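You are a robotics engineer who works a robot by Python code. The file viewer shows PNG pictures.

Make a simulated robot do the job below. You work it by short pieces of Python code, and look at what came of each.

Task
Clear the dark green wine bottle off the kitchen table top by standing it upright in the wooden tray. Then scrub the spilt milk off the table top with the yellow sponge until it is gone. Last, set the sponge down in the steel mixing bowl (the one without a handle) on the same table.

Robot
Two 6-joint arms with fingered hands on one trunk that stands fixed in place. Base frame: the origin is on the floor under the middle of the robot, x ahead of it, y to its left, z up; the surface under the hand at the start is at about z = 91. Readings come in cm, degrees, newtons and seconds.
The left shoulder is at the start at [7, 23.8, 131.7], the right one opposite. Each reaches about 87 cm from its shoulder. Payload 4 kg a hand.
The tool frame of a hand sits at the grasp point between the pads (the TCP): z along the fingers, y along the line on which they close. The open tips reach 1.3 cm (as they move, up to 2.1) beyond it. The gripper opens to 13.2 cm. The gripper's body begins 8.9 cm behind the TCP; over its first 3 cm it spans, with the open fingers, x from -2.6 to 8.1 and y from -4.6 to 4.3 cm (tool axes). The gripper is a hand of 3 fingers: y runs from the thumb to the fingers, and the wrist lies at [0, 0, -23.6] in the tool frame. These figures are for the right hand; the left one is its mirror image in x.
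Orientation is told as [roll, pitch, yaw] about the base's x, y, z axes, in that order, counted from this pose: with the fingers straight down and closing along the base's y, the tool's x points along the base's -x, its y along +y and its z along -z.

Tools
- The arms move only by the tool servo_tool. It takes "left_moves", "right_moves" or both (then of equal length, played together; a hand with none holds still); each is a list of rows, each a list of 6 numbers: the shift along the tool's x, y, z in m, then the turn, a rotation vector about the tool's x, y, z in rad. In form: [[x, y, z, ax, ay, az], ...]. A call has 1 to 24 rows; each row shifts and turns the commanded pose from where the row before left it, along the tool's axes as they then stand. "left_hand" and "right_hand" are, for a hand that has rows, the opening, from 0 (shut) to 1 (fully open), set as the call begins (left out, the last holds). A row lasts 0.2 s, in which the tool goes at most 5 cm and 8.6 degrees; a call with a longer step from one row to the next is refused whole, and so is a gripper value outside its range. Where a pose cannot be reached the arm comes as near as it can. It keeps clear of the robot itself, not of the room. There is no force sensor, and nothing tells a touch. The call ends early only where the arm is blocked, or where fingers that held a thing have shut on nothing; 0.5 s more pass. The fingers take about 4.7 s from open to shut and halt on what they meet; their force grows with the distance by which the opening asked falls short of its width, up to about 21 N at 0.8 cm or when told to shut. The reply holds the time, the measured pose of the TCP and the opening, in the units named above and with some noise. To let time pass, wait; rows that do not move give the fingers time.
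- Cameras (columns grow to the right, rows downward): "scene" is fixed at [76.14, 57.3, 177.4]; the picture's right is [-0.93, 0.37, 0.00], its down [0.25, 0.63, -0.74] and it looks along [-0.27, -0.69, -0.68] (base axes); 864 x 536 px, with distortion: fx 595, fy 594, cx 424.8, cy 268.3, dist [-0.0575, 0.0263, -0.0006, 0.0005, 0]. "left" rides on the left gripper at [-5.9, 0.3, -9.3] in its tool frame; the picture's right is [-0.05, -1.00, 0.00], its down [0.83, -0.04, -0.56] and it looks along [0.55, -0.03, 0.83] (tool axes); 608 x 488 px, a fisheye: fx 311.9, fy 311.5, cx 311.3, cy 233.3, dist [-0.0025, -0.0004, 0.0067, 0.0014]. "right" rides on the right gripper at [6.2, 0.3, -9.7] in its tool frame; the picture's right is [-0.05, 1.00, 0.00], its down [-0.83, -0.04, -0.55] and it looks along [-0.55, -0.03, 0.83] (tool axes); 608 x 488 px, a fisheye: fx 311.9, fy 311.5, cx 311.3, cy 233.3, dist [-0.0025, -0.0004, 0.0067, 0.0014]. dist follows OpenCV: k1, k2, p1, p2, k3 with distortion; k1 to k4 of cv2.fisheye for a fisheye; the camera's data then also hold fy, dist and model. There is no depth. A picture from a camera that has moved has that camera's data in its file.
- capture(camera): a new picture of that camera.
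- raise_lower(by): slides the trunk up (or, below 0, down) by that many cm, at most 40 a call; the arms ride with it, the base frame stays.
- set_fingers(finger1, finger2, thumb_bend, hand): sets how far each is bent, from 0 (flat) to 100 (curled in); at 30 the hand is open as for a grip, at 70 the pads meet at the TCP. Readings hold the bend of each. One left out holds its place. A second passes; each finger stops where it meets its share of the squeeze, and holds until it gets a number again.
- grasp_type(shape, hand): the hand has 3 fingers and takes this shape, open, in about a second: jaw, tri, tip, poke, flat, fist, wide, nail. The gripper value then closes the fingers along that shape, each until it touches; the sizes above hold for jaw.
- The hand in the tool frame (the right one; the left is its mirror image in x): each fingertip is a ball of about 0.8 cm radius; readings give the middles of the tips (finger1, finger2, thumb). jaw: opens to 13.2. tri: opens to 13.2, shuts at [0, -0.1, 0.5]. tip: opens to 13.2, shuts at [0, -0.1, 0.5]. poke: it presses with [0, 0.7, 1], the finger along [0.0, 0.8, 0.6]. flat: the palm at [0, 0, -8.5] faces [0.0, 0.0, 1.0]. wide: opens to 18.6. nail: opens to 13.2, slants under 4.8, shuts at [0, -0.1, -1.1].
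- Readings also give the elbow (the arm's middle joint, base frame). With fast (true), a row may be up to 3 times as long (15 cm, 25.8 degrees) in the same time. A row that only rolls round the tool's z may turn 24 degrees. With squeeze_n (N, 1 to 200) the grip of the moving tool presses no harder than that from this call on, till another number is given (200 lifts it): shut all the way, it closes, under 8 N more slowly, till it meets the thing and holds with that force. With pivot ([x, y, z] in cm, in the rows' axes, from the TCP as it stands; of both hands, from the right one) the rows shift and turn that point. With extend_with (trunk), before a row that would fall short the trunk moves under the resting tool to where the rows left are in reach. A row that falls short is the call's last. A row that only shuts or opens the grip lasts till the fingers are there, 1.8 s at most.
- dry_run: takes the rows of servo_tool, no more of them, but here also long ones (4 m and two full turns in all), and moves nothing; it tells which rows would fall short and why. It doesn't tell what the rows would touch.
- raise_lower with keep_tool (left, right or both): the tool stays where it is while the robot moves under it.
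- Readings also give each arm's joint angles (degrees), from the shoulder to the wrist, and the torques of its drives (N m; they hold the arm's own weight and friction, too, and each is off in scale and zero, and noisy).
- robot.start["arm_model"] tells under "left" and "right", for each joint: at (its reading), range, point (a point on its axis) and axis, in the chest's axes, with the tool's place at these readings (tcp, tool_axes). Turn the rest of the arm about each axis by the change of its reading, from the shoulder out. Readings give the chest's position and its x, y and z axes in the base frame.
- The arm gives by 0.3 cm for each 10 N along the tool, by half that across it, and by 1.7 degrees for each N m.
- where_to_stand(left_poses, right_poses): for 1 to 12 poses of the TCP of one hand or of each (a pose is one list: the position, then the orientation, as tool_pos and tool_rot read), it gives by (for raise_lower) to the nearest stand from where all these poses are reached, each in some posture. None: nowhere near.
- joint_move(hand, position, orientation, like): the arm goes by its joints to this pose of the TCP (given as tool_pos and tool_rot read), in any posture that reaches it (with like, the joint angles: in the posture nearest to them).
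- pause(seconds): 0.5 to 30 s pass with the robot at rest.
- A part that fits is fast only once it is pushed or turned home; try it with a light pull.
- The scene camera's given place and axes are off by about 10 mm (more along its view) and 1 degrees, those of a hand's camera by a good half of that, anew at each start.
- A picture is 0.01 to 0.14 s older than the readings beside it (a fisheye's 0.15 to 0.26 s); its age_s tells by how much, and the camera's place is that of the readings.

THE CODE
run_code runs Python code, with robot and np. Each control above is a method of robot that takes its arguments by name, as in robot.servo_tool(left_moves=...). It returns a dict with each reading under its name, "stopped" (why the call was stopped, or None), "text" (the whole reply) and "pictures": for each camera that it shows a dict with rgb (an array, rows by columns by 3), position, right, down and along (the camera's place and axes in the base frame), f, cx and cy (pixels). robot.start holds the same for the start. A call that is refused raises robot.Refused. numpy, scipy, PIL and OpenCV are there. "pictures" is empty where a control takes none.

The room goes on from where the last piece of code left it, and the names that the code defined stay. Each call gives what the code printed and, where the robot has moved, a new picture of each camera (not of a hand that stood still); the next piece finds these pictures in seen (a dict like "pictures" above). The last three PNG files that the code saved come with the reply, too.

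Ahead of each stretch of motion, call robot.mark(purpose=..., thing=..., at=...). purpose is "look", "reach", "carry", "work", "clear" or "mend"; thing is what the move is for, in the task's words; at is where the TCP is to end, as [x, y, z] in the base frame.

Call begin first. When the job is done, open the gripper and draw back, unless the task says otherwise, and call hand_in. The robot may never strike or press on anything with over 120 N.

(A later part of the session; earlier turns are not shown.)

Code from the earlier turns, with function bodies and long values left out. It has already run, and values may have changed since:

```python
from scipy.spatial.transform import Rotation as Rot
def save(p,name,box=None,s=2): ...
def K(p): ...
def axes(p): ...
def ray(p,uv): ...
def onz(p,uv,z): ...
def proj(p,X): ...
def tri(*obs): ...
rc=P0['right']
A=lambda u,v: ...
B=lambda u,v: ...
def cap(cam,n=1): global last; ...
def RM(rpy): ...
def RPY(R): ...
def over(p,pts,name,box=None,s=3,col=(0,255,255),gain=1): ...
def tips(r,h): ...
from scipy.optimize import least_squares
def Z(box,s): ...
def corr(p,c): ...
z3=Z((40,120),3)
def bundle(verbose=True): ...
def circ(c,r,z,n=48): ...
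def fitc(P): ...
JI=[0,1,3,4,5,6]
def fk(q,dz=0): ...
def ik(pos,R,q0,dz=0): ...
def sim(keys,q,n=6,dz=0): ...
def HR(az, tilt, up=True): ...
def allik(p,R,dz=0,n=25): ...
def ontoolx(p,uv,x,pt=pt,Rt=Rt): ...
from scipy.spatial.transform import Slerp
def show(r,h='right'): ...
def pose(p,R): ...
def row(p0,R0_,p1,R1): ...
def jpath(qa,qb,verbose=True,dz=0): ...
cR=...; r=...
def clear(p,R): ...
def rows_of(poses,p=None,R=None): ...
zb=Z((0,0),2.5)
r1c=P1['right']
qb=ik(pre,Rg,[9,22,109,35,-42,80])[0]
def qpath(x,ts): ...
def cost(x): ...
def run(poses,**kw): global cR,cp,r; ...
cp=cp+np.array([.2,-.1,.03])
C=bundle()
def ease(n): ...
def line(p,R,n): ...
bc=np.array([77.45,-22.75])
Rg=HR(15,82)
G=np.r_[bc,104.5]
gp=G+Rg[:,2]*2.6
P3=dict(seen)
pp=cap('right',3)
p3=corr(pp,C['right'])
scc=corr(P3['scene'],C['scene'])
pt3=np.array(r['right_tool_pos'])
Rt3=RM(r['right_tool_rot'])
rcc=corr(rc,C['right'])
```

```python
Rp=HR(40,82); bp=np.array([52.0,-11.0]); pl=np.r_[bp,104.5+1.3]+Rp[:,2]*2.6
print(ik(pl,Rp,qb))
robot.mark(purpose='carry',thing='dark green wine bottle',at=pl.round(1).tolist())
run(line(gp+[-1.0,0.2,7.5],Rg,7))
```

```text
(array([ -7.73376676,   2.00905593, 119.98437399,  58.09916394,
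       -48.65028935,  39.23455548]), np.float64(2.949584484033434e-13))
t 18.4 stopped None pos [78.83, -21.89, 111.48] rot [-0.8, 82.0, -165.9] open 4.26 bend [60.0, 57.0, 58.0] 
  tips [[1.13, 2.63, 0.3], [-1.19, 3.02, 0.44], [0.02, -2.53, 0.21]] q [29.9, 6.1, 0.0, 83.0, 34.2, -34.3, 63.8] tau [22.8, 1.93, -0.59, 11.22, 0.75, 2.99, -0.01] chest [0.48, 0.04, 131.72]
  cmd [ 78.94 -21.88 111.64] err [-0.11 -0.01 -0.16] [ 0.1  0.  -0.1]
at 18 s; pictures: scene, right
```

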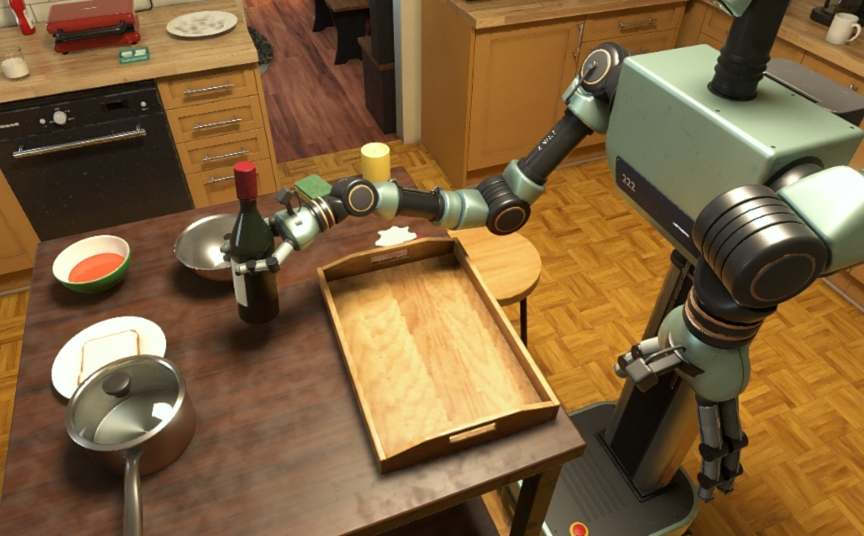

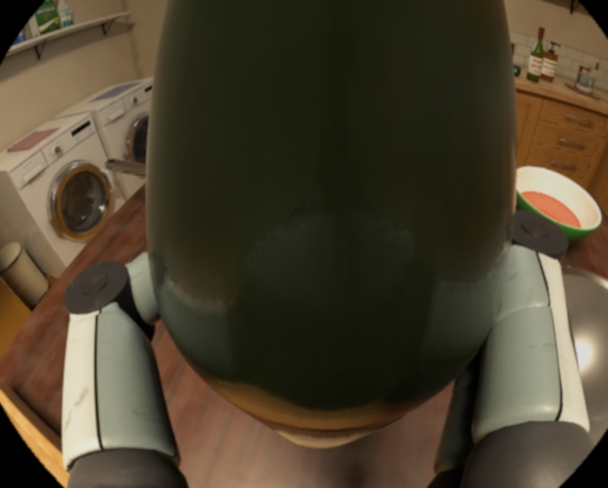

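```python
P4=dict(seen); s4=corr(cap('scene',4),C['scene']); h4=corr(cap('right',4),C['right'])
pr=corr(r1c,C['right'])
def rz(p,uv,b,a):
    o,d=ray(p,uv); n=np.cross(a,d); n/=np.linalg.norm(n)
    s=np.linalg.lstsq(np.c_[a,-d],o-b,rcond=None)[0]
    return s[0],abs((o-b)@n)
b0=np.r_[77.45,-22.75,91.2];a0=np.array([0,0,1.])
for L in ([(647,680),(630,600),(610,500),(599,420),(598,385),(606,345),(620,290),(631,245),(635,215),(632,185),(619,160),(609,45)],[(790,670),(788,560),(780,450),(776,390),(766,350),(745,310),(720,265),(704,230),(699,185),(705,160),(698,40)]):
    print([tuple(np.round(rz(pr,zb(*q),b0,a0),2).tolist()) for q in L])
over(s4,[],'a.png',(190,150,350,335),6,gain=1.7)
over(h4,[],'b.png',None,2,gain=1.9)
```

```text
[(1.44, 3.52), (6.32, 3.58), (11.53, 3.66), (15.17, 3.57), (16.64, 3.4), (18.21, 2.86), (20.31, 2.06), (22.01, 1.46), (23.15, 1.19), (24.31, 1.19), (25.33, 1.58), (29.76, 1.57)]
[(0.97, 3.66), (7.49, 3.82), (12.94, 3.72), (15.61, 3.68), (17.32, 3.37), (19.0, 2.65), (20.86, 1.82), (22.29, 1.32), (24.05, 1.26), (24.99, 1.55), (29.62, 1.6)]
at 18 s; pictures: a.png, b.png
```

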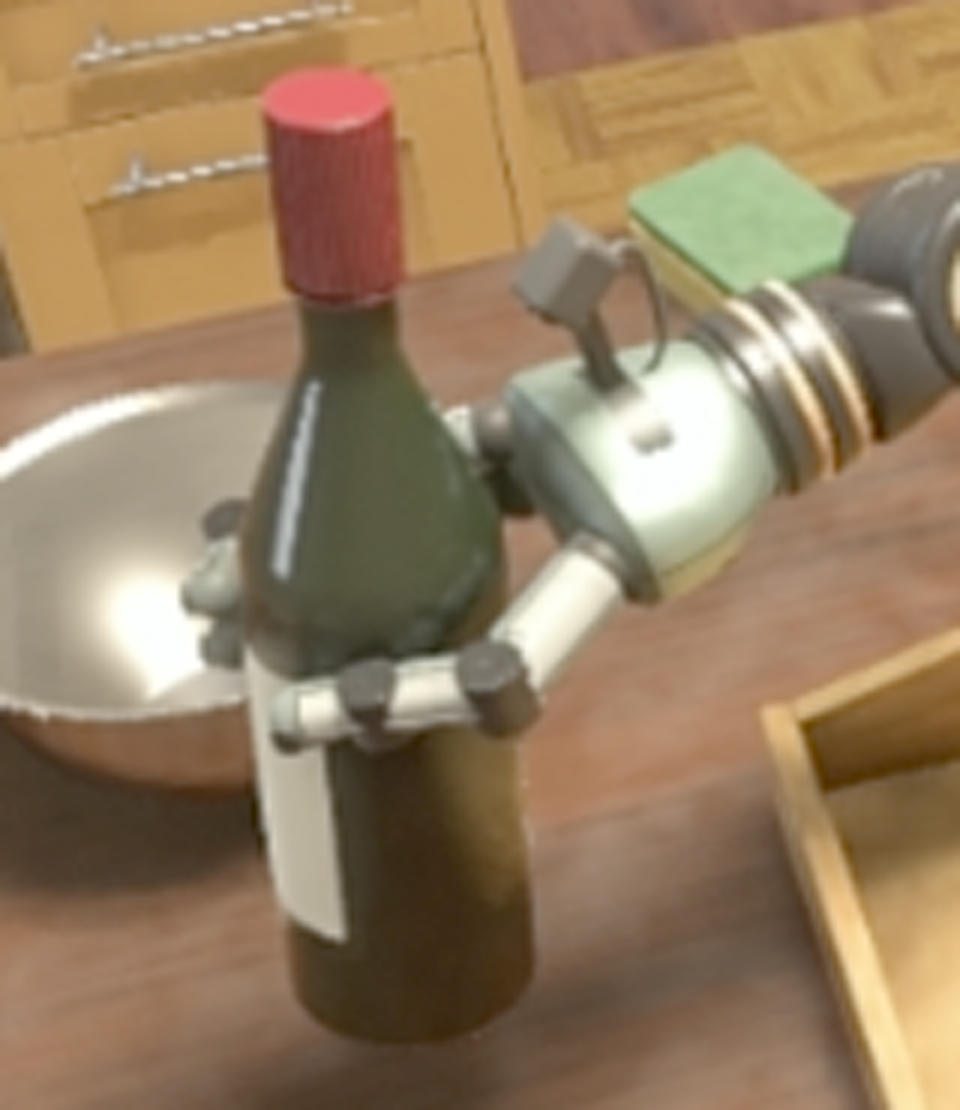

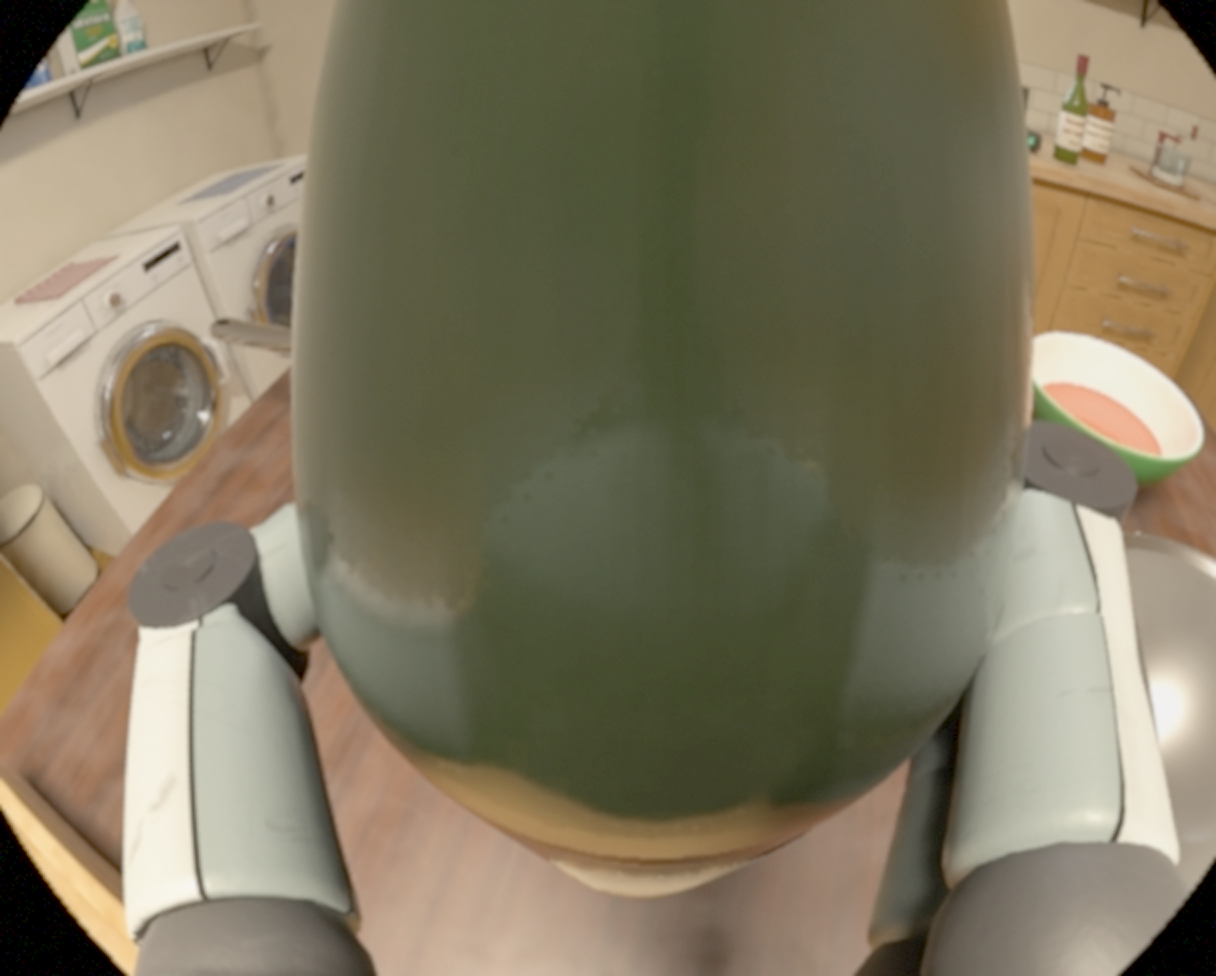

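```python
from scipy.interpolate import PchipInterpolator
prof=np.array([(0,3.15),(.2,3.42),(.6,3.6),(1.5,3.66),(7,3.68),(13,3.68),(15.4,3.63),(17,3.38),(18.6,2.75),(20.6,1.94),(22.15,1.39),(23.3,1.23),(24.7,1.23),(24.8,1.57),(29.8,1.58),(30,1.45)])
hs=np.unique(np.r_[np.linspace(0,30,151),prof[:,0]]);rs=PchipInterpolator(prof[:,0],prof[:,1])(hs)
def sil(o,d,b,a):
    # least gap between the ray and the bottle's cross sections, taken across the ray
    cs=b+np.outer(hs,a); t=((cs-o)@a)/(d@a); v=o+np.outer(t,d)-cs; n=np.linalg.norm(v,axis=1); u=v/n[:,None]
    w=np.cross(np.cross(a,u),d); w/=np.linalg.norm(w,axis=1)[:,None]
    g=n-rs; i=np.argmin(g); return g[i]*abs(u[i]@w[i])
def fitb(obs,b):
    R_=[(ray(p,uv),s) for p,uv,s in obs]
    def ax(x): a=np.r_[x[3:5],1]; return a/np.linalg.norm(a)
    s=least_squares(lambda x:[sil(o,d,x[:3],ax(x))/s for (o,d),s in R_],np.r_[b,0,0],loss='soft_l1',diff_step=None)
    print('res',np.abs(s.fun).max().round(1),'sd',np.sqrt(np.diag(np.linalg.inv(s.jac.T@s.jac))).round(3)); return s.x[:3],ax(s.x)
zs=Z((190,150),6);zh=Z((0,0),2)
obs=[(s4,zs(*q),.06) for q in [(328,67),(262,105),(395,100),(283,275),(407,265),(303,340),(400,335),(270,440),(448,415),(241,560),(506,545),(262,790),(522,770),(288,950),(535,940),(330,1028),(410,1046),(490,1022)]]
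obs+=[(h4,zh(*q),.06) for q in [(333,10),(305,150),(292,300),(293,450),(350,685),(440,795),(640,897),(880,790),(950,712),(1033,300),(1028,150),(1005,10)]]
b4,a4=fitb(obs,[77,-22.6,98]); print(b4.round(2),a4.round(3),np.degrees(np.arccos(a4[2])))
pt4=np.array(r['right_tool_pos']);Rt4=RM(r['right_tool_rot'])
bt=Rt4.T@(b4-pt4);at=Rt4.T@a4;print('tool frame',bt.round(2),at.round(3))
```

```text
res 2.1 sd [0.034 0.071 0.029 0.002 0.005]
[ 77.07 -22.34  98.16] [-0.119 -0.054  0.991] 7.51137204140932
tool frame [-1.344e+01  1.000e-02  5.000e-02] [ 0.964  0.02  -0.266]
at 18 s; pictures: none, as the robot has not moved
```

```python
from scipy.special import comb
def bez(P,n):
    P=np.array(P,float);k=len(P)-1;t=np.linspace(0,1,400)
    X=sum(np.outer(comb(k,i)*t**i*(1-t)**(k-i),P[i]) for i in range(k+1))
    s=np.r_[0,np.cumsum(np.linalg.norm(np.diff(X,axis=0),axis=1))];e=ease(n)
    return np.array([np.interp(e*s[-1],s,X[:,j]) for j in range(3)]).T,np.clip(e,0,1)
def upright(R,at):
    a=R@at;v=np.cross(a,[0,0,1.]);return Rot.from_rotvec(v/np.linalg.norm(v)*np.arccos(a[2])).as_matrix()@R
Rp=upright(HR(40,75),at); bs=cp+cR@bt
X,e=bez([bs,[66,-17.5,100.5],[52,-11,101.5],[52,-11,93.9]],15)
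sl=Slerp([0,1],Rot.from_matrix([cR,Rp])); ps=[(x-sl(s).as_matrix()@bt,sl(s).as_matrix()) for x,s in zip(X,e)]
print(X.round(1)); d=robot.dry_run(right_moves=rows_of(ps))['text'];print(d)
if d.startswith('every'):
    robot.mark(purpose='carry',thing='dark green wine bottle',at=(ps[-1][0]-[0,0,1.4]).round(1).tolist()); run(ps)
    s5=corr(cap('scene',4),C['scene']); h5=corr(cap('right',4),C['right'])
    over(s5,[],'a.png',(360,170,520,360),6,gain=1.7)
    over(h5,[],'b.png',None,2,gain=1.9)
```

```text
[[ 76.5 -22.1  98.5]
 [ 75.4 -21.6  98.7]
 [ 73.8 -20.9  98.9]
 [ 71.9 -20.   99.2]
 [ 69.7 -19.1  99.5]
 [ 67.2 -18.   99.7]
 [ 64.6 -16.8  99.9]
 [ 62.  -15.6  99.9]
 [ 59.4 -14.4  99.7]
 [ 57.  -13.3  99.2]
 [ 54.9 -12.3  98.4]
 [ 53.3 -11.6  97.2]
 [ 52.4 -11.2  95.9]
 [ 52.  -11.   94.7]
 [ 52.  -11.   93.9]]
every row is in reach
right fingertips at the last pose, as now bent (base frame): [[56.5, -10.1, 108.0], [56.4, -10.8, 105.6], [52.9, -6.4, 106.7]]
t 21.9 stopped None pos [54.32, -8.45, 106.76] rot [3.1, 74.2, -137.1] open 4.23 bend [59.0, 57.0, 58.0] 
  tips [[1.25, 2.58, 0.42], [-1.19, 3.02, 0.44], [0.02, -2.53, 0.21]] q [-3.6, -2.6, 0.0, 124.9, 43.5, -61.5, 49.0] tau [10.6, -1.51, -0.76, 10.68, 1.85, 2.65, 0.04] chest [0.26, -0.05, 131.67]
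  cmd [ 54.52  -8.53 106.87] err [-0.2   0.08 -0.11] [-0.   0.5 -0.1]
at 22 s; pictures: scene, right, a.png, b.png
```

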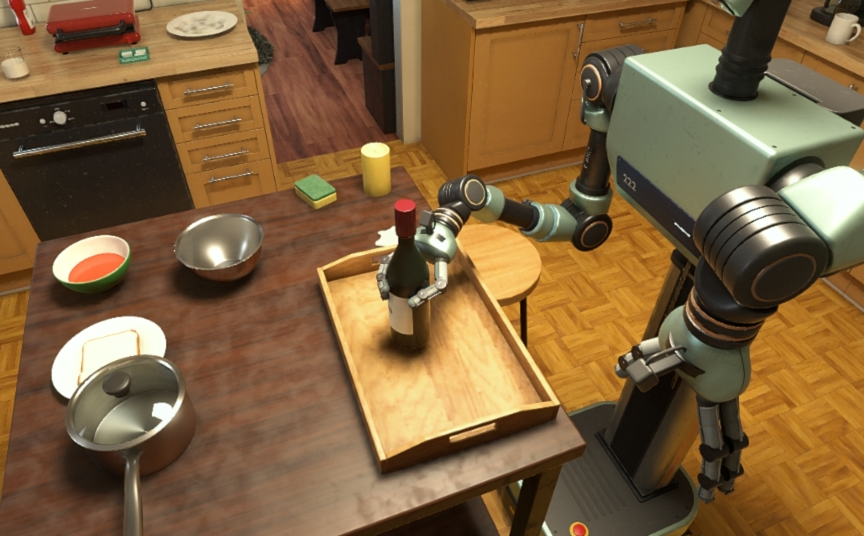

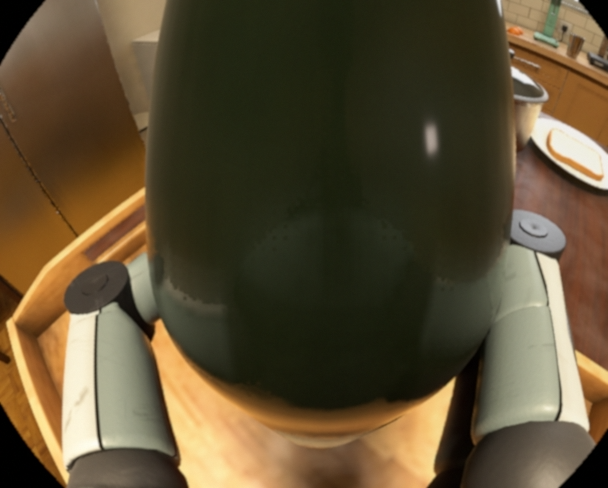

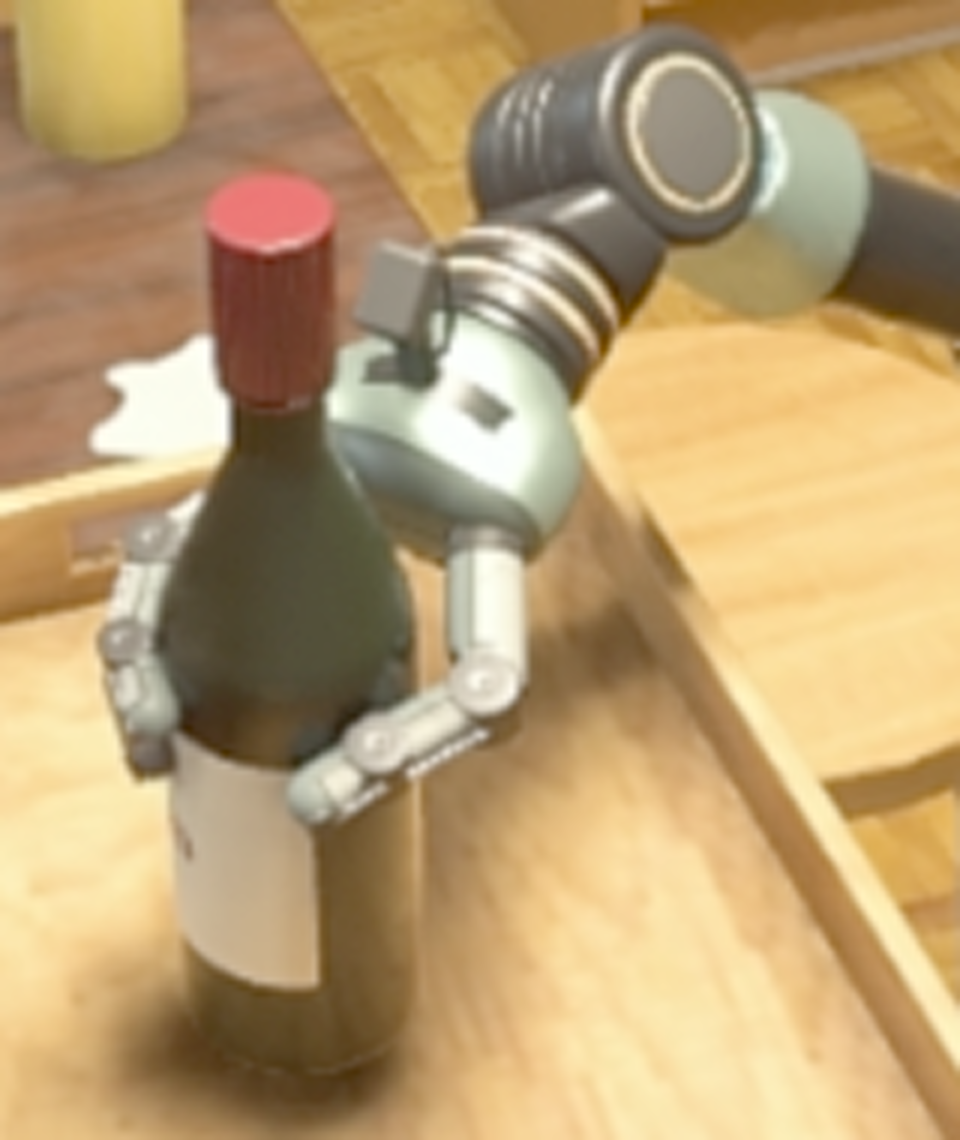

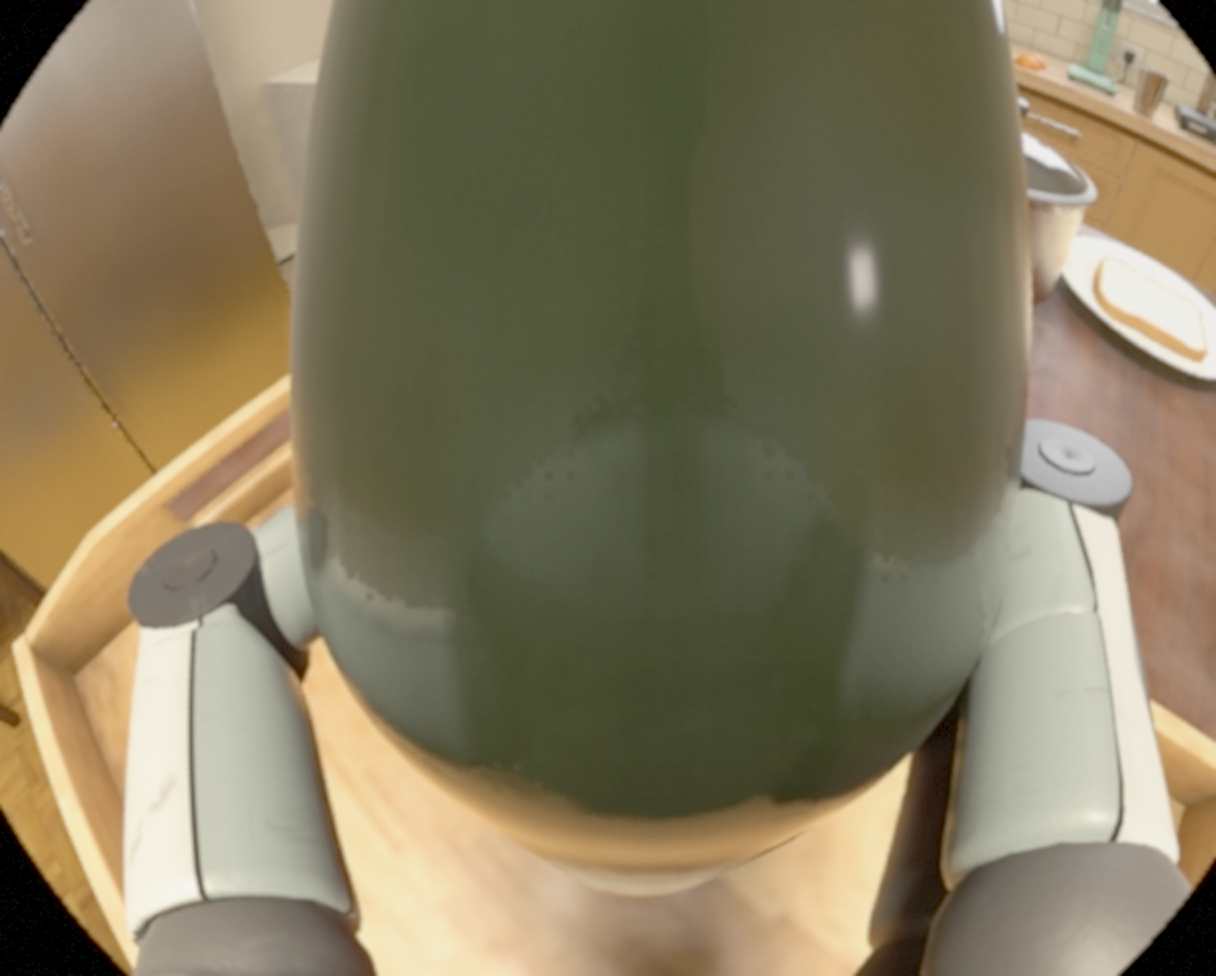

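```python
zs=Z((360,170),6)
obs=[(s5,zs(*q),.06) for q in [(270,172),(205,215),(337,212),(217,375),(336,370),(231,430),(328,425),(195,530),(378,520),(415,630),(169,830),(421,830),(180,970),(421,950),(235,1060),(310,1076),(380,1048)]]
obs+=[(h5,zh(*q),.06) for q in [(331,10),(304,150),(291,300),(292,450),(350,688),(440,797),(640,896),(880,785),(950,708),(1031,300),(1026,150),(1003,10)]]
b5,a5=fitb(obs,[52,-11,94]); print(b5.round(2),a5.round(3),np.degrees(np.arccos(a5[2])))
if a5[2]>np.cos(np.radians(2)):
    run(line(cp-[0,0,b5[2]-92.5],cR,4))
    for i in range(4):
        if r['right_joint torques'][5]<1.5: break
        run(line(cp-[0,0,.3],cR,2))
```

```text
res 3.1 sd [0.04  0.057 0.046 0.002 0.004]
[ 51.87 -10.85  93.54] [ 0.007 -0.015  1.   ] 0.9132309976961922
t 23.7 stopped None pos [54.31, -8.49, 105.81] rot [3.7, 74.4, -136.6] open 4.23 bend [59.0, 57.0, 58.0] 
  tips [[1.25, 2.58, 0.42], [-1.19, 3.02, 0.44], [0.02, -2.53, 0.21]] q [-4.4, -2.3, 0.0, 123.7, 44.5, -59.8, 47.3] tau [11.6, -1.58, -0.71, 10.6, 1.92, 2.62, 0.03] chest [0.25, -0.02, 131.67]
  cmd [ 54.52  -8.53 105.82] err [-0.21  0.04 -0.01] [ 0.   0.2 -0.2]
t 24.4 stopped None pos [54.51, -8.43, 105.42] rot [3.7, 74.4, -136.6] open 4.23 bend [59.0, 57.0, 58.0] 
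  tips [[1.25, 2.58, 0.42], [-1.19, 3.02, 0.44], [0.02, -2.53, 0.21]] q [-4.4, -2.3, 0.0, 123.0, 44.7, -59.4, 46.8] tau [10.83, -2.42, -0.86, 11.17, 1.89, 2.59, -0.03] chest [0.26, -0.02, 131.66]
  cmd [ 54.52  -8.53 105.52] err [-0.01  0.1  -0.1 ] [ 0.   0.2 -0.2]
t 24.9 stopped None pos [54.52, -8.3, 105.25] rot [3.7, 74.3, -136.7] open 4.23 bend [59.0, 57.0, 58.0] 
  tips [[1.25, 2.58, 0.42], [-1.19, 3.02, 0.44], [0.02, -2.53, 0.21]] q [-4.7, -2.5, 0.0, 122.8, 44.9, -59.0, 46.3] tau [10.07, -1.6, -0.76, 10.33, 1.72, 2.26, -0.02] chest [0.25, -0.01, 131.67]
  cmd [ 54.52  -8.53 105.22] err [-0.    0.23  0.03] [-0.1  0.3 -0.3]
t 25.7 stopped None pos [54.42, -8.5, 105.25] rot [4.7, 74.2, -135.7] open 4.23 bend [59.0, 57.0, 58.0] 
  tips [[1.25, 2.58, 0.42], [-1.19, 3.02, 0.44], [0.02, -2.53, 0.21]] q [-4.8, -2.4, 0.0, 122.7, 44.9, -58.9, 46.0] tau [7.65, 0.0, -0.71, 6.1, 0.66, 1.1, 0.22] chest [0.28, 0.17, 131.71]
  cmd [ 54.52  -8.53 104.92] err [-0.1   0.03  0.33] [-0.3  0.2 -0.2]
at 26 s; pictures: scene, right
```

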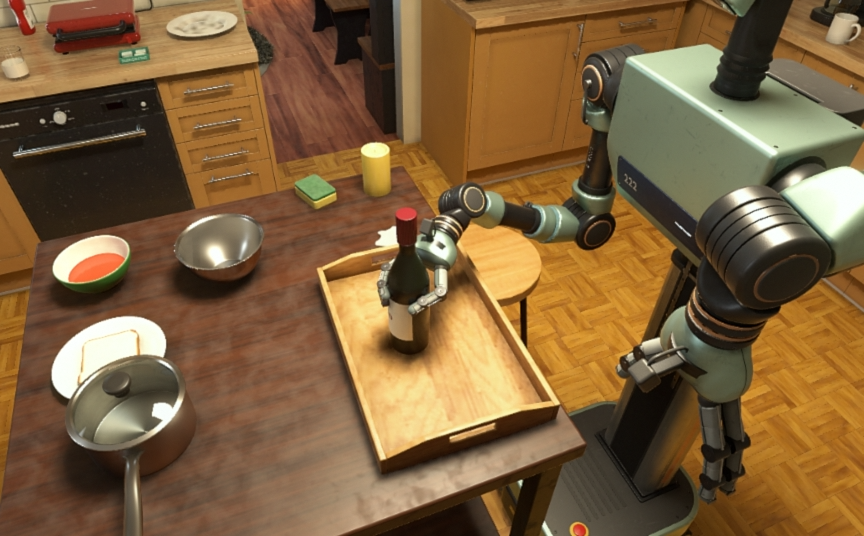

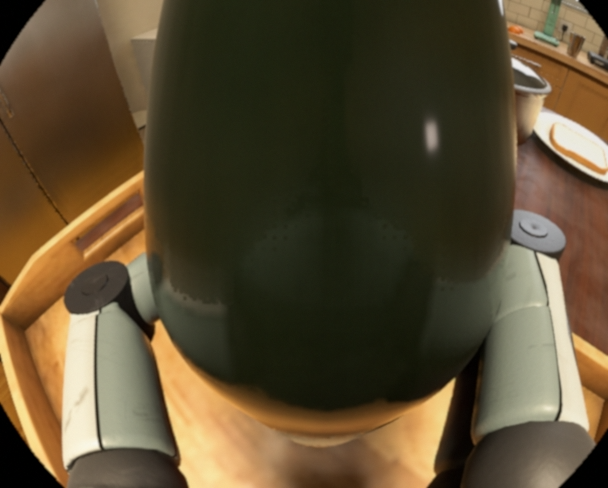

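```python
qn=np.array(r['right_joint angles'])[JI]
for az in (-70,-60,-50,-40):
    for x in (38,44,51): 
        q,e=ik(np.array([x,-42.1,93.3]),HR(az,22),[4,31,114,13,-100,150]);print(az,x,q.round(0),round(e,2))
bc=np.array([51.9,-10.9])
HP=np.array([[1.2,6.4,.5],[-1.2,6.4,.5],[0,-6.5,.4],[0,-5.6,-4.7],[0,5.6,-4.7],[7,0,-9.7],[0,0,-12],[0,0,-23.6]]);HRd=np.array([.85,.85,.85,1,1,1.5,3.5,5])
sp=np.array([57.08,-63.64]); Rs=HR(-69.4,22); gs=np.r_[sp,93.05]-Rs[:,2]*.5; pres=gs-Rs[:,2]*7
back=cp-cR[:,2]*10.5
def bezpose(Ps,Rs_,t):
    Ps=[np.array(p,float) for p in Ps];Rs_=list(Rs_)
    while len(Ps)>1:
        Ps=[a+(b-a)*t for a,b in zip(Ps[:-1],Ps[1:])]
        Rs_=[a@Rot.from_rotvec(t*Rot.from_matrix(a.T@b).as_rotvec()).as_matrix() for a,b in zip(Rs_[:-1],Rs_[1:])]
    return Ps[0],Rs_[0]
def flow(Ps,Rs_,n):
    T=np.linspace(0,1,150);F=[bezpose(Ps,Rs_,t) for t in T]
    ds=[np.hypot(np.linalg.norm(b[0]-a[0])/5,np.degrees(Rot.from_matrix(a[1].T@b[1]).magnitude())/8.6) for a,b in zip(F[:-1],F[1:])]
    s=np.r_[0,np.cumsum(ds)];return [bezpose(Ps,Rs_,t) for t in np.interp(ease(n)*s[-1],s,T)]
def check(ps,q,dz=0):
    for (p,R),rw in zip(ps,rows_of(ps)):
        q,e=ik(p,R,q,dz);print(p.round(1),q.round(0),round(e,2),np.round(clear(p,R),1),'step',round(100*np.linalg.norm(rw[:3]),1),round(np.degrees(np.linalg.norm(rw[3:])),1))
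ps=flow([cp,cp-cR[:,2]*15,[40,-22,112],[52,-45,111],pres-Rs[:,2]*7,pres],[cR,cR,HR(15,72),HR(-45,45),Rs,Rs],24)
check(ps,qn); print(robot.dry_run(right_moves=rows_of(ps))['text'])
```

```text
-70 38 [  -7.   36.  126.   14. -111.  172.] 0.62
-70 44 [   4.   28.  115.    8. -111.  164.] 0.0
-70 51 [  16.   20.  101.   -1. -109.  155.] 0.0
-60 38 [ -13.   46.  128.   24. -103.  172.] 0.08
-60 44 [   1.   32.  118.   13. -107.  158.] 0.0
-60 51 [  14.   23.  103.    4. -106.  148.] 0.0
-50 38 [-18.  55. 130.  30. -93. 170.] 0.0
-50 44 [  -2.   37.  120.   20. -102.  153.] 0.0
-50 51 [  12.   26.  106.    9. -102.  141.] 0.0
-40 38 [-24.  68. 131.  36. -81. 170.] 0.0
-40 44 [ -6.  43. 121.  26. -95. 148.] 0.0
-40 51 [  9.  30. 107.  16. -99. 134.] 0.0
[ 53.6  -9.3 105.3] [ -6.   0. 124.  47. -58.  47.] 0.0 [-1.000e-01  2.800e+01  1.033e+02] step 1.3 0.1
[ 52.2 -10.5 105.8] [ -8.   4. 127.  48. -56.  50.] 0.0 [  1.7  28.1 103.8] step 1.9 0.4
[ 50.5 -12.1 106.5] [-11.  10. 131.  49. -53.  55.] 0.0 [  1.9  28.2 104.4] step 2.4 1.2
[ 48.8 -14.  107.2] [-15.  18. 135.  47. -49.  64.] 0.0 [  2.3  28.3 105.2] step 2.7 2.5
[ 47.4 -16.2 108. ] [-20.  27. 140.  42. -43.  77.] 0.0 [  3.   28.3 105.8] step 2.7 3.9
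[ 46.4 -18.5 108.7] [-24.  38. 144.  30. -39.  98.] 0.0 [  3.7  28.2 106.4] step 2.7 5.2
[ 45.8 -21.1 109.2] [-27.  52. 144.  15. -33. 125.] 1.13 [  4.3  27.9 106.8] step 2.6 6.2
[ 45.7 -23.7 109.5] [-32.  70. 144.  -5. -34. 160.] 2.07 [  5.2  27.6 107. ] step 2.7 7.0
[ 45.8 -26.4 109.8] [-31.  77. 144.  -7. -41. 172.] 2.69 [  6.5  27.1 107.1] step 2.8 7.5
[ 46.3 -29.3 109.9] [-27.  78. 144.   2. -49. 172.] 2.84 [  8.4  26.6 107.1] step 2.9 7.8
[ 46.9 -32.2 109.9] [-21.  80. 144.  12. -58. 172.] 2.24 [ 10.8  26.2 107. ] step 3.0 8.0
[ 47.6 -35.2 109.7] [-17.  78. 144.  18. -68. 172.] 0.9 [ 13.6  25.8 106.9] step 3.1 8.1
[ 48.5 -38.1 109.5] [-12.  76. 142.  23. -74. 172.] 0.09 [ 16.7  24.  106.6] step 3.1 8.1
[ 49.4 -41.1 109.1] [ -5.  67. 136.  27. -82. 164.] 0.0 [ 19.3  21.4 106.3] step 3.1 7.9
[ 50.4 -44.  108.6] [  2.  60. 130.  28. -90. 159.] 0.0 [ 21.   19.1 105.9] step 3.1 7.6
[ 51.3 -46.8 108.1] [  8.  54. 123.  27. -96. 155.] 0.0 [ 21.4  17.1 105.4] step 3.0 7.2
[ 52.3 -49.4 107.4] [  14.   50.  116.   26. -100.  152.] 0.0 [ 22.4  15.5 104.9] step 2.9 6.7
[ 53.1 -51.9 106.6] [  19.   47.  108.   24. -103.  150.] 0.0 [ 23.9  14.4 104.3] step 2.7 6.1
[ 53.9 -54.2 105.7] [  23.   45.  100.   22. -104.  148.] 0.0 [ 25.8  13.6 103.5] step 2.6 5.4
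[ 54.6 -56.2 104.7] [  27.   43.   92.   20. -104.  146.] 0.0 [ 27.7  13.3 102.7] step 2.4 4.6
[ 55.1 -58.  103.6] [  31.   42.   85.   18. -103.  145.] 0.0 [ 29.6  13.3 101.7] step 2.1 3.7
[ 55.6 -59.4 102.4] [  33.   41.   79.   17. -101.  144.] 0.0 [ 31.3  13.5 100.6] step 1.9 2.7
[ 55.9 -60.4 101.1] [ 35.  41.  74.  16. -99. 143.] 0.0 [32.5 13.7 99.3] step 1.7 1.5
[ 56.1 -61.  100. ] [ 35.  40.  71.  16. -97. 142.] 0.0 [33.1 13.9 98.2] step 1.3 0.4
right hand would fall short: row 7, 8, 9, 10 (row 7: joint 3 at its end (1 is at the shoulder); short by 2.6 cm and 6.0 degrees; another posture of the arm reaches the last pose; with extend_with the robot looks for a place from which the rows are in reach)
right fingertips at the last pose, as now bent (base frame): [[54.0, -63.0, 100.1], [52.8, -61.1, 99.2], [58.3, -60.1, 99.8]]
at 26 s; pictures: scene
```

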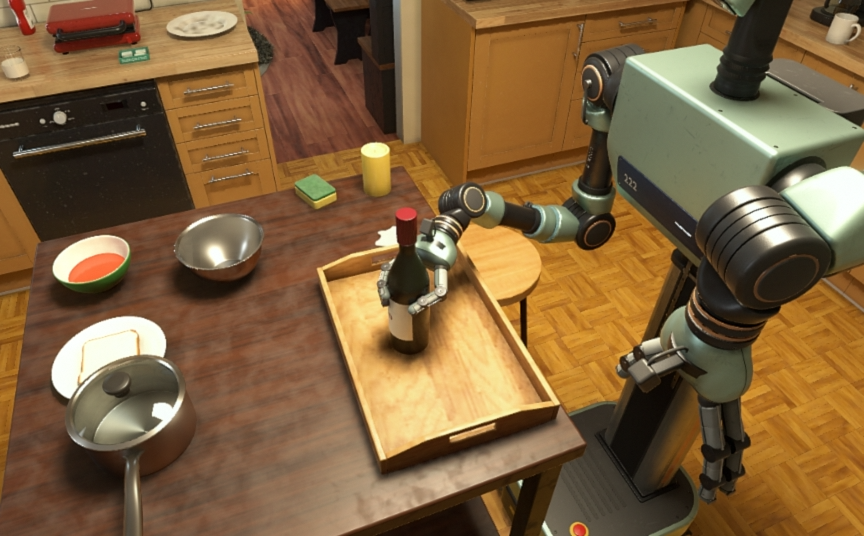

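```python
def mk(x): return [cp,cp-cR[:,2]*x[0],x[1:4],x[4:7],pres-Rs[:,2]*7,pres],[cR,HR(x[11],x[12]),HR(x[7],x[8]),HR(x[9],x[10]),Rs,Rs]
for x in ([13,44,-24,111,56,-45,110,35,55,-30,35,44,73],[13,45,-25,110,58,-45,109,40,52,-30,32,46,72]):
    ps=flow(*mk(np.array(x,float)),24); check(ps,qn); print(robot.dry_run(right_moves=rows_of(ps))['text'])
```

```text
[ 53.6  -9.3 105.3] [ -6.   1. 124.  47. -58.  47.] 0.0 [ -0.2  28.  103.2] step 1.3 0.4
[ 52.3 -10.5 105.8] [ -7.   6. 126.  49. -57.  51.] 0.0 [  1.5  28.  103.7] step 1.8 0.7
[ 50.9 -12.3 106.4] [ -9.  13. 130.  51. -56.  57.] 0.0 [  1.6  27.8 104.3] step 2.4 1.3
[ 49.5 -14.5 107.1] [-11.  23. 133.  52. -52.  66.] 0.0 [  1.8  27.4 105. ] step 2.7 2.4
[ 48.5 -17.  107.8] [-13.  35. 137.  50. -48.  79.] 0.0 [  2.3  26.8 105.5] step 2.8 3.8
[ 48.1 -19.7 108.3] [-16.  50. 139.  46. -42.  97.] 0.0 [  3.   25.9 106. ] step 2.8 5.0
[ 48.  -22.4 108.7] [-19.  68. 140.  36. -35. 122.] 0.0 [  4.   25.  106.2] step 2.8 6.0
[ 48.2 -25.3 109. ] [-24.  90. 141.  18. -31. 159.] 0.37 [  5.4  23.9 106.4] step 2.9 6.7
[ 48.7 -28.2 109.1] [-21.  90. 140.  26. -38. 158.] 0.89 [  7.2  23.  106.4] step 2.9 7.3
[ 49.3 -31.1 109.2] [-17.  90. 139.  33. -45. 158.] 1.02 [  9.4  22.3 106.4] step 3.0 7.7
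[ 50.  -34.  109.1] [-14.  90. 136.  39. -50. 159.] 0.84 [ 12.1  21.8 106.3] step 3.0 8.0
[ 50.7 -36.9 108.9] [-12.  90. 133.  43. -53. 160.] 0.42 [ 15.   21.6 106.2] step 3.0 8.1
[ 51.5 -39.8 108.7] [-16. 102. 130.  47. -49. 171.] 0.0 [ 18.1  21.4 106. ] step 3.0 8.1
[ 52.2 -42.6 108.3] [-16. 104. 125.  53. -49. 172.] 0.69 [ 21.   19.  105.7] step 2.9 8.0
[ 52.9 -45.3 107.9] [-18. 109. 119.  61. -46. 172.] 1.46 [ 23.3  16.9 105.3] step 2.8 7.8
[ 53.6 -47.9 107.4] [-27. 124. 110.  78. -38. 172.] 1.84 [ 23.9  15.2 104.9] step 2.7 7.5
[ 54.1 -50.3 106.8] [-33. 130. 103.  89. -36. 172.] 1.66 [ 24.9  13.9 104.4] step 2.6 7.0
[ 54.6 -52.6 106.1] [-38. 134.  97.  96. -36. 172.] 1.31 [ 26.1  13.1 103.9] step 2.4 6.4
[ 55.  -54.7 105.3] [-42. 136.  92. 102. -37. 172.] 0.9 [ 27.4  12.7 103.2] step 2.3 5.7
[ 55.4 -56.5 104.4] [-46. 137.  87. 107. -37. 172.] 0.48 [ 28.9  12.7 102.4] step 2.1 5.0
[ 55.6 -58.1 103.4] [-49. 138.  82. 111. -38. 172.] 0.08 [ 30.3  12.9 101.5] step 1.9 4.1
[ 55.8 -59.5 102.3] [-53. 139.  78. 116. -38. 170.] 0.0 [ 31.6  13.3 100.5] step 1.7 3.0
[ 55.9 -60.4 101.1] [-57. 140.  74. 120. -37. 167.] 0.0 [32.5 13.7 99.3] step 1.6 1.8
[ 56.1 -61.  100. ] [-59. 140.  71. 123. -37. 166.] 0.0 [33.1 13.9 98.2] step 1.2 0.5
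right hand would fall short: row 8, 9, 10 (row 8: the arm can't take that pose from this posture; short by 1.6 cm and 4.0 degrees; another posture of the arm reaches the last pose; with extend_with the robot looks for a place from which the rows are in reach)
right fingertips at the last pose, as now bent (base frame): [[54.0, -63.1, 100.1], [52.8, -61.1, 99.2], [58.3, -60.2, 99.8]]
[ 53.6  -9.3 105.3] [ -5.   1. 123.  47. -58.  47.] 0.0 [ -0.2  28.  103.2] step 1.2 0.6
[ 52.4 -10.5 105.7] [ -7.   6. 126.  50. -58.  51.] 0.0 [  1.4  27.9 103.7] step 1.8 1.0
[ 51.  -12.3 106.3] [ -8.  14. 129.  52. -56.  57.] 0.0 [  1.6  27.7 104.3] step 2.3 1.5
[ 49.7 -14.5 107. ] [-10.  24. 132.  54. -53.  65.] 0.0 [  1.7  27.2 104.8] step 2.7 2.5
[ 48.8 -17.2 107.6] [-12.  37. 135.  54. -49.  77.] 0.0 [  2.2  26.3 105.3] step 2.8 3.8
[ 48.5 -19.9 108. ] [-14.  51. 137.  52. -43.  93.] 0.0 [  3.   25.3 105.6] step 2.8 5.0
[ 48.6 -22.8 108.3] [-17.  67. 138.  46. -36. 112.] 0.0 [  4.1  24.1 105.8] step 2.8 6.0
[ 48.9 -25.6 108.5] [-23.  90. 138.  29. -28. 149.] 0.14 [  5.5  22.9 105.9] step 2.9 6.7
[ 49.5 -28.5 108.6] [-19.  90. 137.  35. -35. 149.] 0.6 [  7.4  21.8 105.9] step 2.9 7.3
[ 50.1 -31.4 108.6] [-16.  90. 135.  41. -41. 150.] 0.66 [  9.6  21.  105.8] step 3.0 7.8
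[ 50.9 -34.3 108.5] [-14.  90. 133.  45. -46. 151.] 0.41 [ 12.3  20.4 105.7] step 3.0 8.1
[ 51.6 -37.1 108.3] [-15.  97. 130.  47. -45. 160.] 0.0 [ 15.2  20.3 105.6] step 3.0 8.2
[ 52.4 -40.  108.1] [-20. 109. 126.  50. -40. 172.] 0.15 [ 18.3  20.4 105.4] step 2.9 8.3
[ 53.1 -42.7 107.8] [-21. 113. 121.  58. -40. 172.] 0.78 [ 21.2  18.1 105.1] step 2.9 8.2
[ 53.8 -45.4 107.4] [-25. 121. 115.  70. -36. 172.] 1.25 [ 23.4  16.1 104.9] step 2.8 8.0
[ 54.3 -47.9 106.9] [-31. 128. 108.  81. -34. 172.] 1.32 [ 24.1  14.4 104.5] step 2.7 7.6
[ 54.8 -50.3 106.4] [-35. 133. 102.  90. -34. 172.] 1.14 [ 25.   13.2 104.1] step 2.5 7.2
[ 55.2 -52.6 105.8] [-39. 135.  96.  97. -35. 172.] 0.86 [ 26.2  12.5 103.6] step 2.4 6.6
[ 55.5 -54.6 105.1] [-43. 137.  91. 103. -36. 172.] 0.55 [ 27.6  12.2 103. ] step 2.2 5.9
[ 55.7 -56.5 104.2] [-46. 138.  86. 107. -37. 172.] 0.23 [ 29.   12.3 102.3] step 2.0 5.1
[ 55.8 -58.1 103.3] [-50. 139.  82. 112. -37. 171.] 0.0 [ 30.3  12.7 101.5] step 1.9 4.2
[ 55.9 -59.4 102.3] [-53. 139.  77. 117. -38. 169.] 0.0 [ 31.6  13.2 100.5] step 1.7 3.1
[ 56.  -60.4 101.1] [-57. 140.  74. 121. -37. 167.] 0.0 [32.5 13.6 99.3] step 1.6 1.8
[ 56.1 -61.  100. ] [-59. 140.  71. 123. -37. 166.] 0.0 [33.1 13.9 98.2] step 1.2 0.5
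right hand would fall short: row 8, 9, 10 (row 8: the arm can't take that pose from this posture; short by 0.7 cm and 1.0 degrees; another posture of the arm reaches the last pose; with extend_with the robot looks for a place from which the rows are in reach)
right fingertips at the last pose, as now bent (base frame): [[54.0, -63.1, 100.1], [52.8, -61.1, 99.2], [58.3, -60.1, 99.8]]
at 26 s; pictures: scene
```

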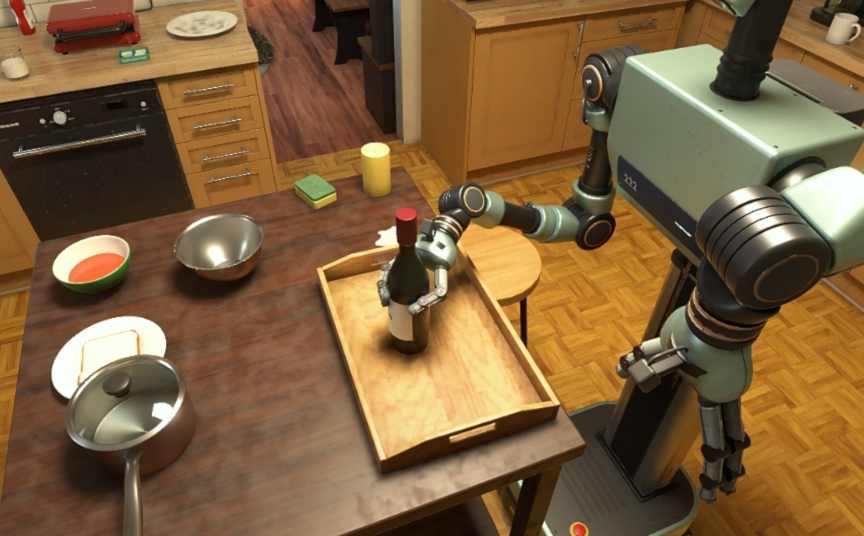

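```python
HP[:3]=[[1.2,7.4,.5],[-1.2,7.4,.5],[0,-7.45,.4]]
qa=ik(cp,cR,qn)[0]; qe=ik(pres,Rs,[35,40,71,16,-97,142])[0]
def qp2(x,ts,qa=qa,qe=qe): 
    x=x.reshape(-1,6); return qa+np.outer(ts,qe-qa)+sum(np.outer(np.sin((k+1)*np.pi*ts),x[k]) for k in range(len(x)))
ts=np.linspace(0,1,29)
def cost(x):
    Q=qp2(x,ts);F=[fk(q) for q in Q];P=np.array([f[0] for f in F]);r=[np.diff(P,axis=0).ravel()/1.5,np.diff(P,2,axis=0).ravel()/.3]
    r.append(np.ravel([np.degrees(Rot.from_matrix(a[1].T@b[1]).as_rotvec()) for a,b in zip(F[:-1],F[1:])])/4)
    c=np.array([clear(f[0],f[1]) for f in F]); need=np.interp(ts,[0,.04,.08,.2,.35],[-2,0,2,3.2,5])
    r+=[np.maximum(need-c[:,0],0)*4,np.maximum(102-c[:,2],0)*(ts<.7),np.maximum(Q[:,1]-55,0),np.maximum(Q[:,2]-137,0),np.maximum(-108-Q[:,4],0),np.maximum(Q[:,5]-160,0),np.diff(Q,2,axis=0).ravel()/1.5]
    return np.concatenate(r)
x2=least_squares(cost,np.zeros(24),max_nfev=40).x
ps=[fk(q)[:2] for q in qp2(x2,ease(24))]; check(ps,qn); print(robot.dry_run(right_moves=rows_of(ps))['text'])
```

```text
[ 55.4  -9.9 104.5] [ -4.   0. 121.  45. -57.  47.] 0.0 [ -1.2  25.4 102.6] step 1.7 2.0
[ 56.7 -12.  104.1] [ -2.   4. 119.  44. -55.  50.] 0.0 [ -1.   22.9 102.4] step 2.5 2.9
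[ 58.3 -14.8 103.8] [ -1.   8. 117.  42. -53.  53.] 0.0 [ -1.   19.7 102.1] step 3.3 3.8
[ 60.2 -18.3 103.8] [  2.  13. 115.  40. -50.  57.] 0.0 [1.000e-01 1.600e+01 1.018e+02] step 4.0 4.4
[ 62.  -22.3 104.2] [  4.  18. 113.  38. -49.  62.] 0.0 [  3.9  12.3 101.9] step 4.4 4.7
[ 63.6 -26.3 104.7] [  6.  23. 111.  36. -49.  67.] 0.0 [  8.    9.3 102.2] step 4.4 4.7
[ 64.8 -30.1 105.2] [  9.  27. 109.  34. -51.  72.] 0.0 [ 11.7   7.5 102.6] step 4.0 5.0
[ 65.3 -33.4 105.3] [ 12.  30. 107.  32. -56.  77.] 0.0 [ 14.7   6.7 102.7] step 3.4 6.0
[ 65.3 -36.2 105. ] [ 14.  31. 106.  30. -62.  82.] 0.0 [ 17.    6.6 102.5] step 2.8 7.1
[ 64.8 -38.6 104.5] [ 17.  32. 104.  27. -68.  87.] 0.0 [ 19.    7.2 102.2] step 2.5 7.7
[ 64.2 -40.8 104.2] [ 19.  33. 103.  25. -75.  92.] 0.0 [ 19.5   8.  102. ] step 2.3 7.7
[ 63.6 -43.  104. ] [ 21.  33. 101.  23. -79.  97.] 0.0 [ 20.2   8.9 102. ] step 2.3 7.4
[ 63.  -45.3 104. ] [ 23.  34.  99.  22. -83. 102.] 0.0 [ 21.1   7.8 102.1] step 2.3 7.2
[ 62.4 -47.5 103.9] [ 24.  35.  97.  20. -86. 107.] 0.0 [ 22.2   7.  102.2] step 2.3 7.2
[ 61.5 -49.6 103.6] [ 25.  36.  95.  20. -88. 113.] 0.0 [ 23.4   6.7 102. ] step 2.3 7.3
[ 60.6 -51.5 103. ] [ 26.  37.  92.  20. -90. 118.] 0.0 [ 24.7   6.7 101.3] step 2.2 7.4
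[ 59.6 -53.2 102.4] [ 27.  38.  89.  19. -93. 122.] 0.0 [ 26.    7.1 100.6] step 2.1 7.3
[ 58.8 -54.7 101.8] [ 29.  39.  86.  19. -94. 127.] 0.0 [ 27.3   7.8 100. ] step 1.9 6.9
[ 58.  -56.2 101.2] [ 30.  39.  83.  18. -96. 131.] 0.0 [28.6  8.7 99.4] step 1.7 6.3
[ 57.5 -57.6 100.8] [ 31.  39.  80.  18. -96. 134.] 0.0 [29.8  9.7 99. ] step 1.5 5.6
[ 57.  -58.8 100.5] [ 33.  40.  77.  17. -97. 137.] 0.0 [30.9 10.7 98.7] step 1.3 4.8
[ 56.6 -59.8 100.3] [ 34.  40.  74.  17. -97. 139.] 0.0 [31.9 11.6 98.5] step 1.1 3.9
[ 56.3 -60.5 100.1] [ 35.  40.  73.  16. -97. 141.] 0.0 [32.6 12.4 98.3] step 0.8 3.0
[ 56.1 -61.  100. ] [ 35.  40.  71.  16. -97. 142.] 0.0 [33.1 13.  98.2] step 0.6 2.0
every row is in reach
right fingertips at the last pose, as now bent (base frame): [[54.0, -63.1, 100.1], [52.8, -61.1, 99.2], [58.3, -60.2, 99.8]]
at 26 s; pictures: scene
```

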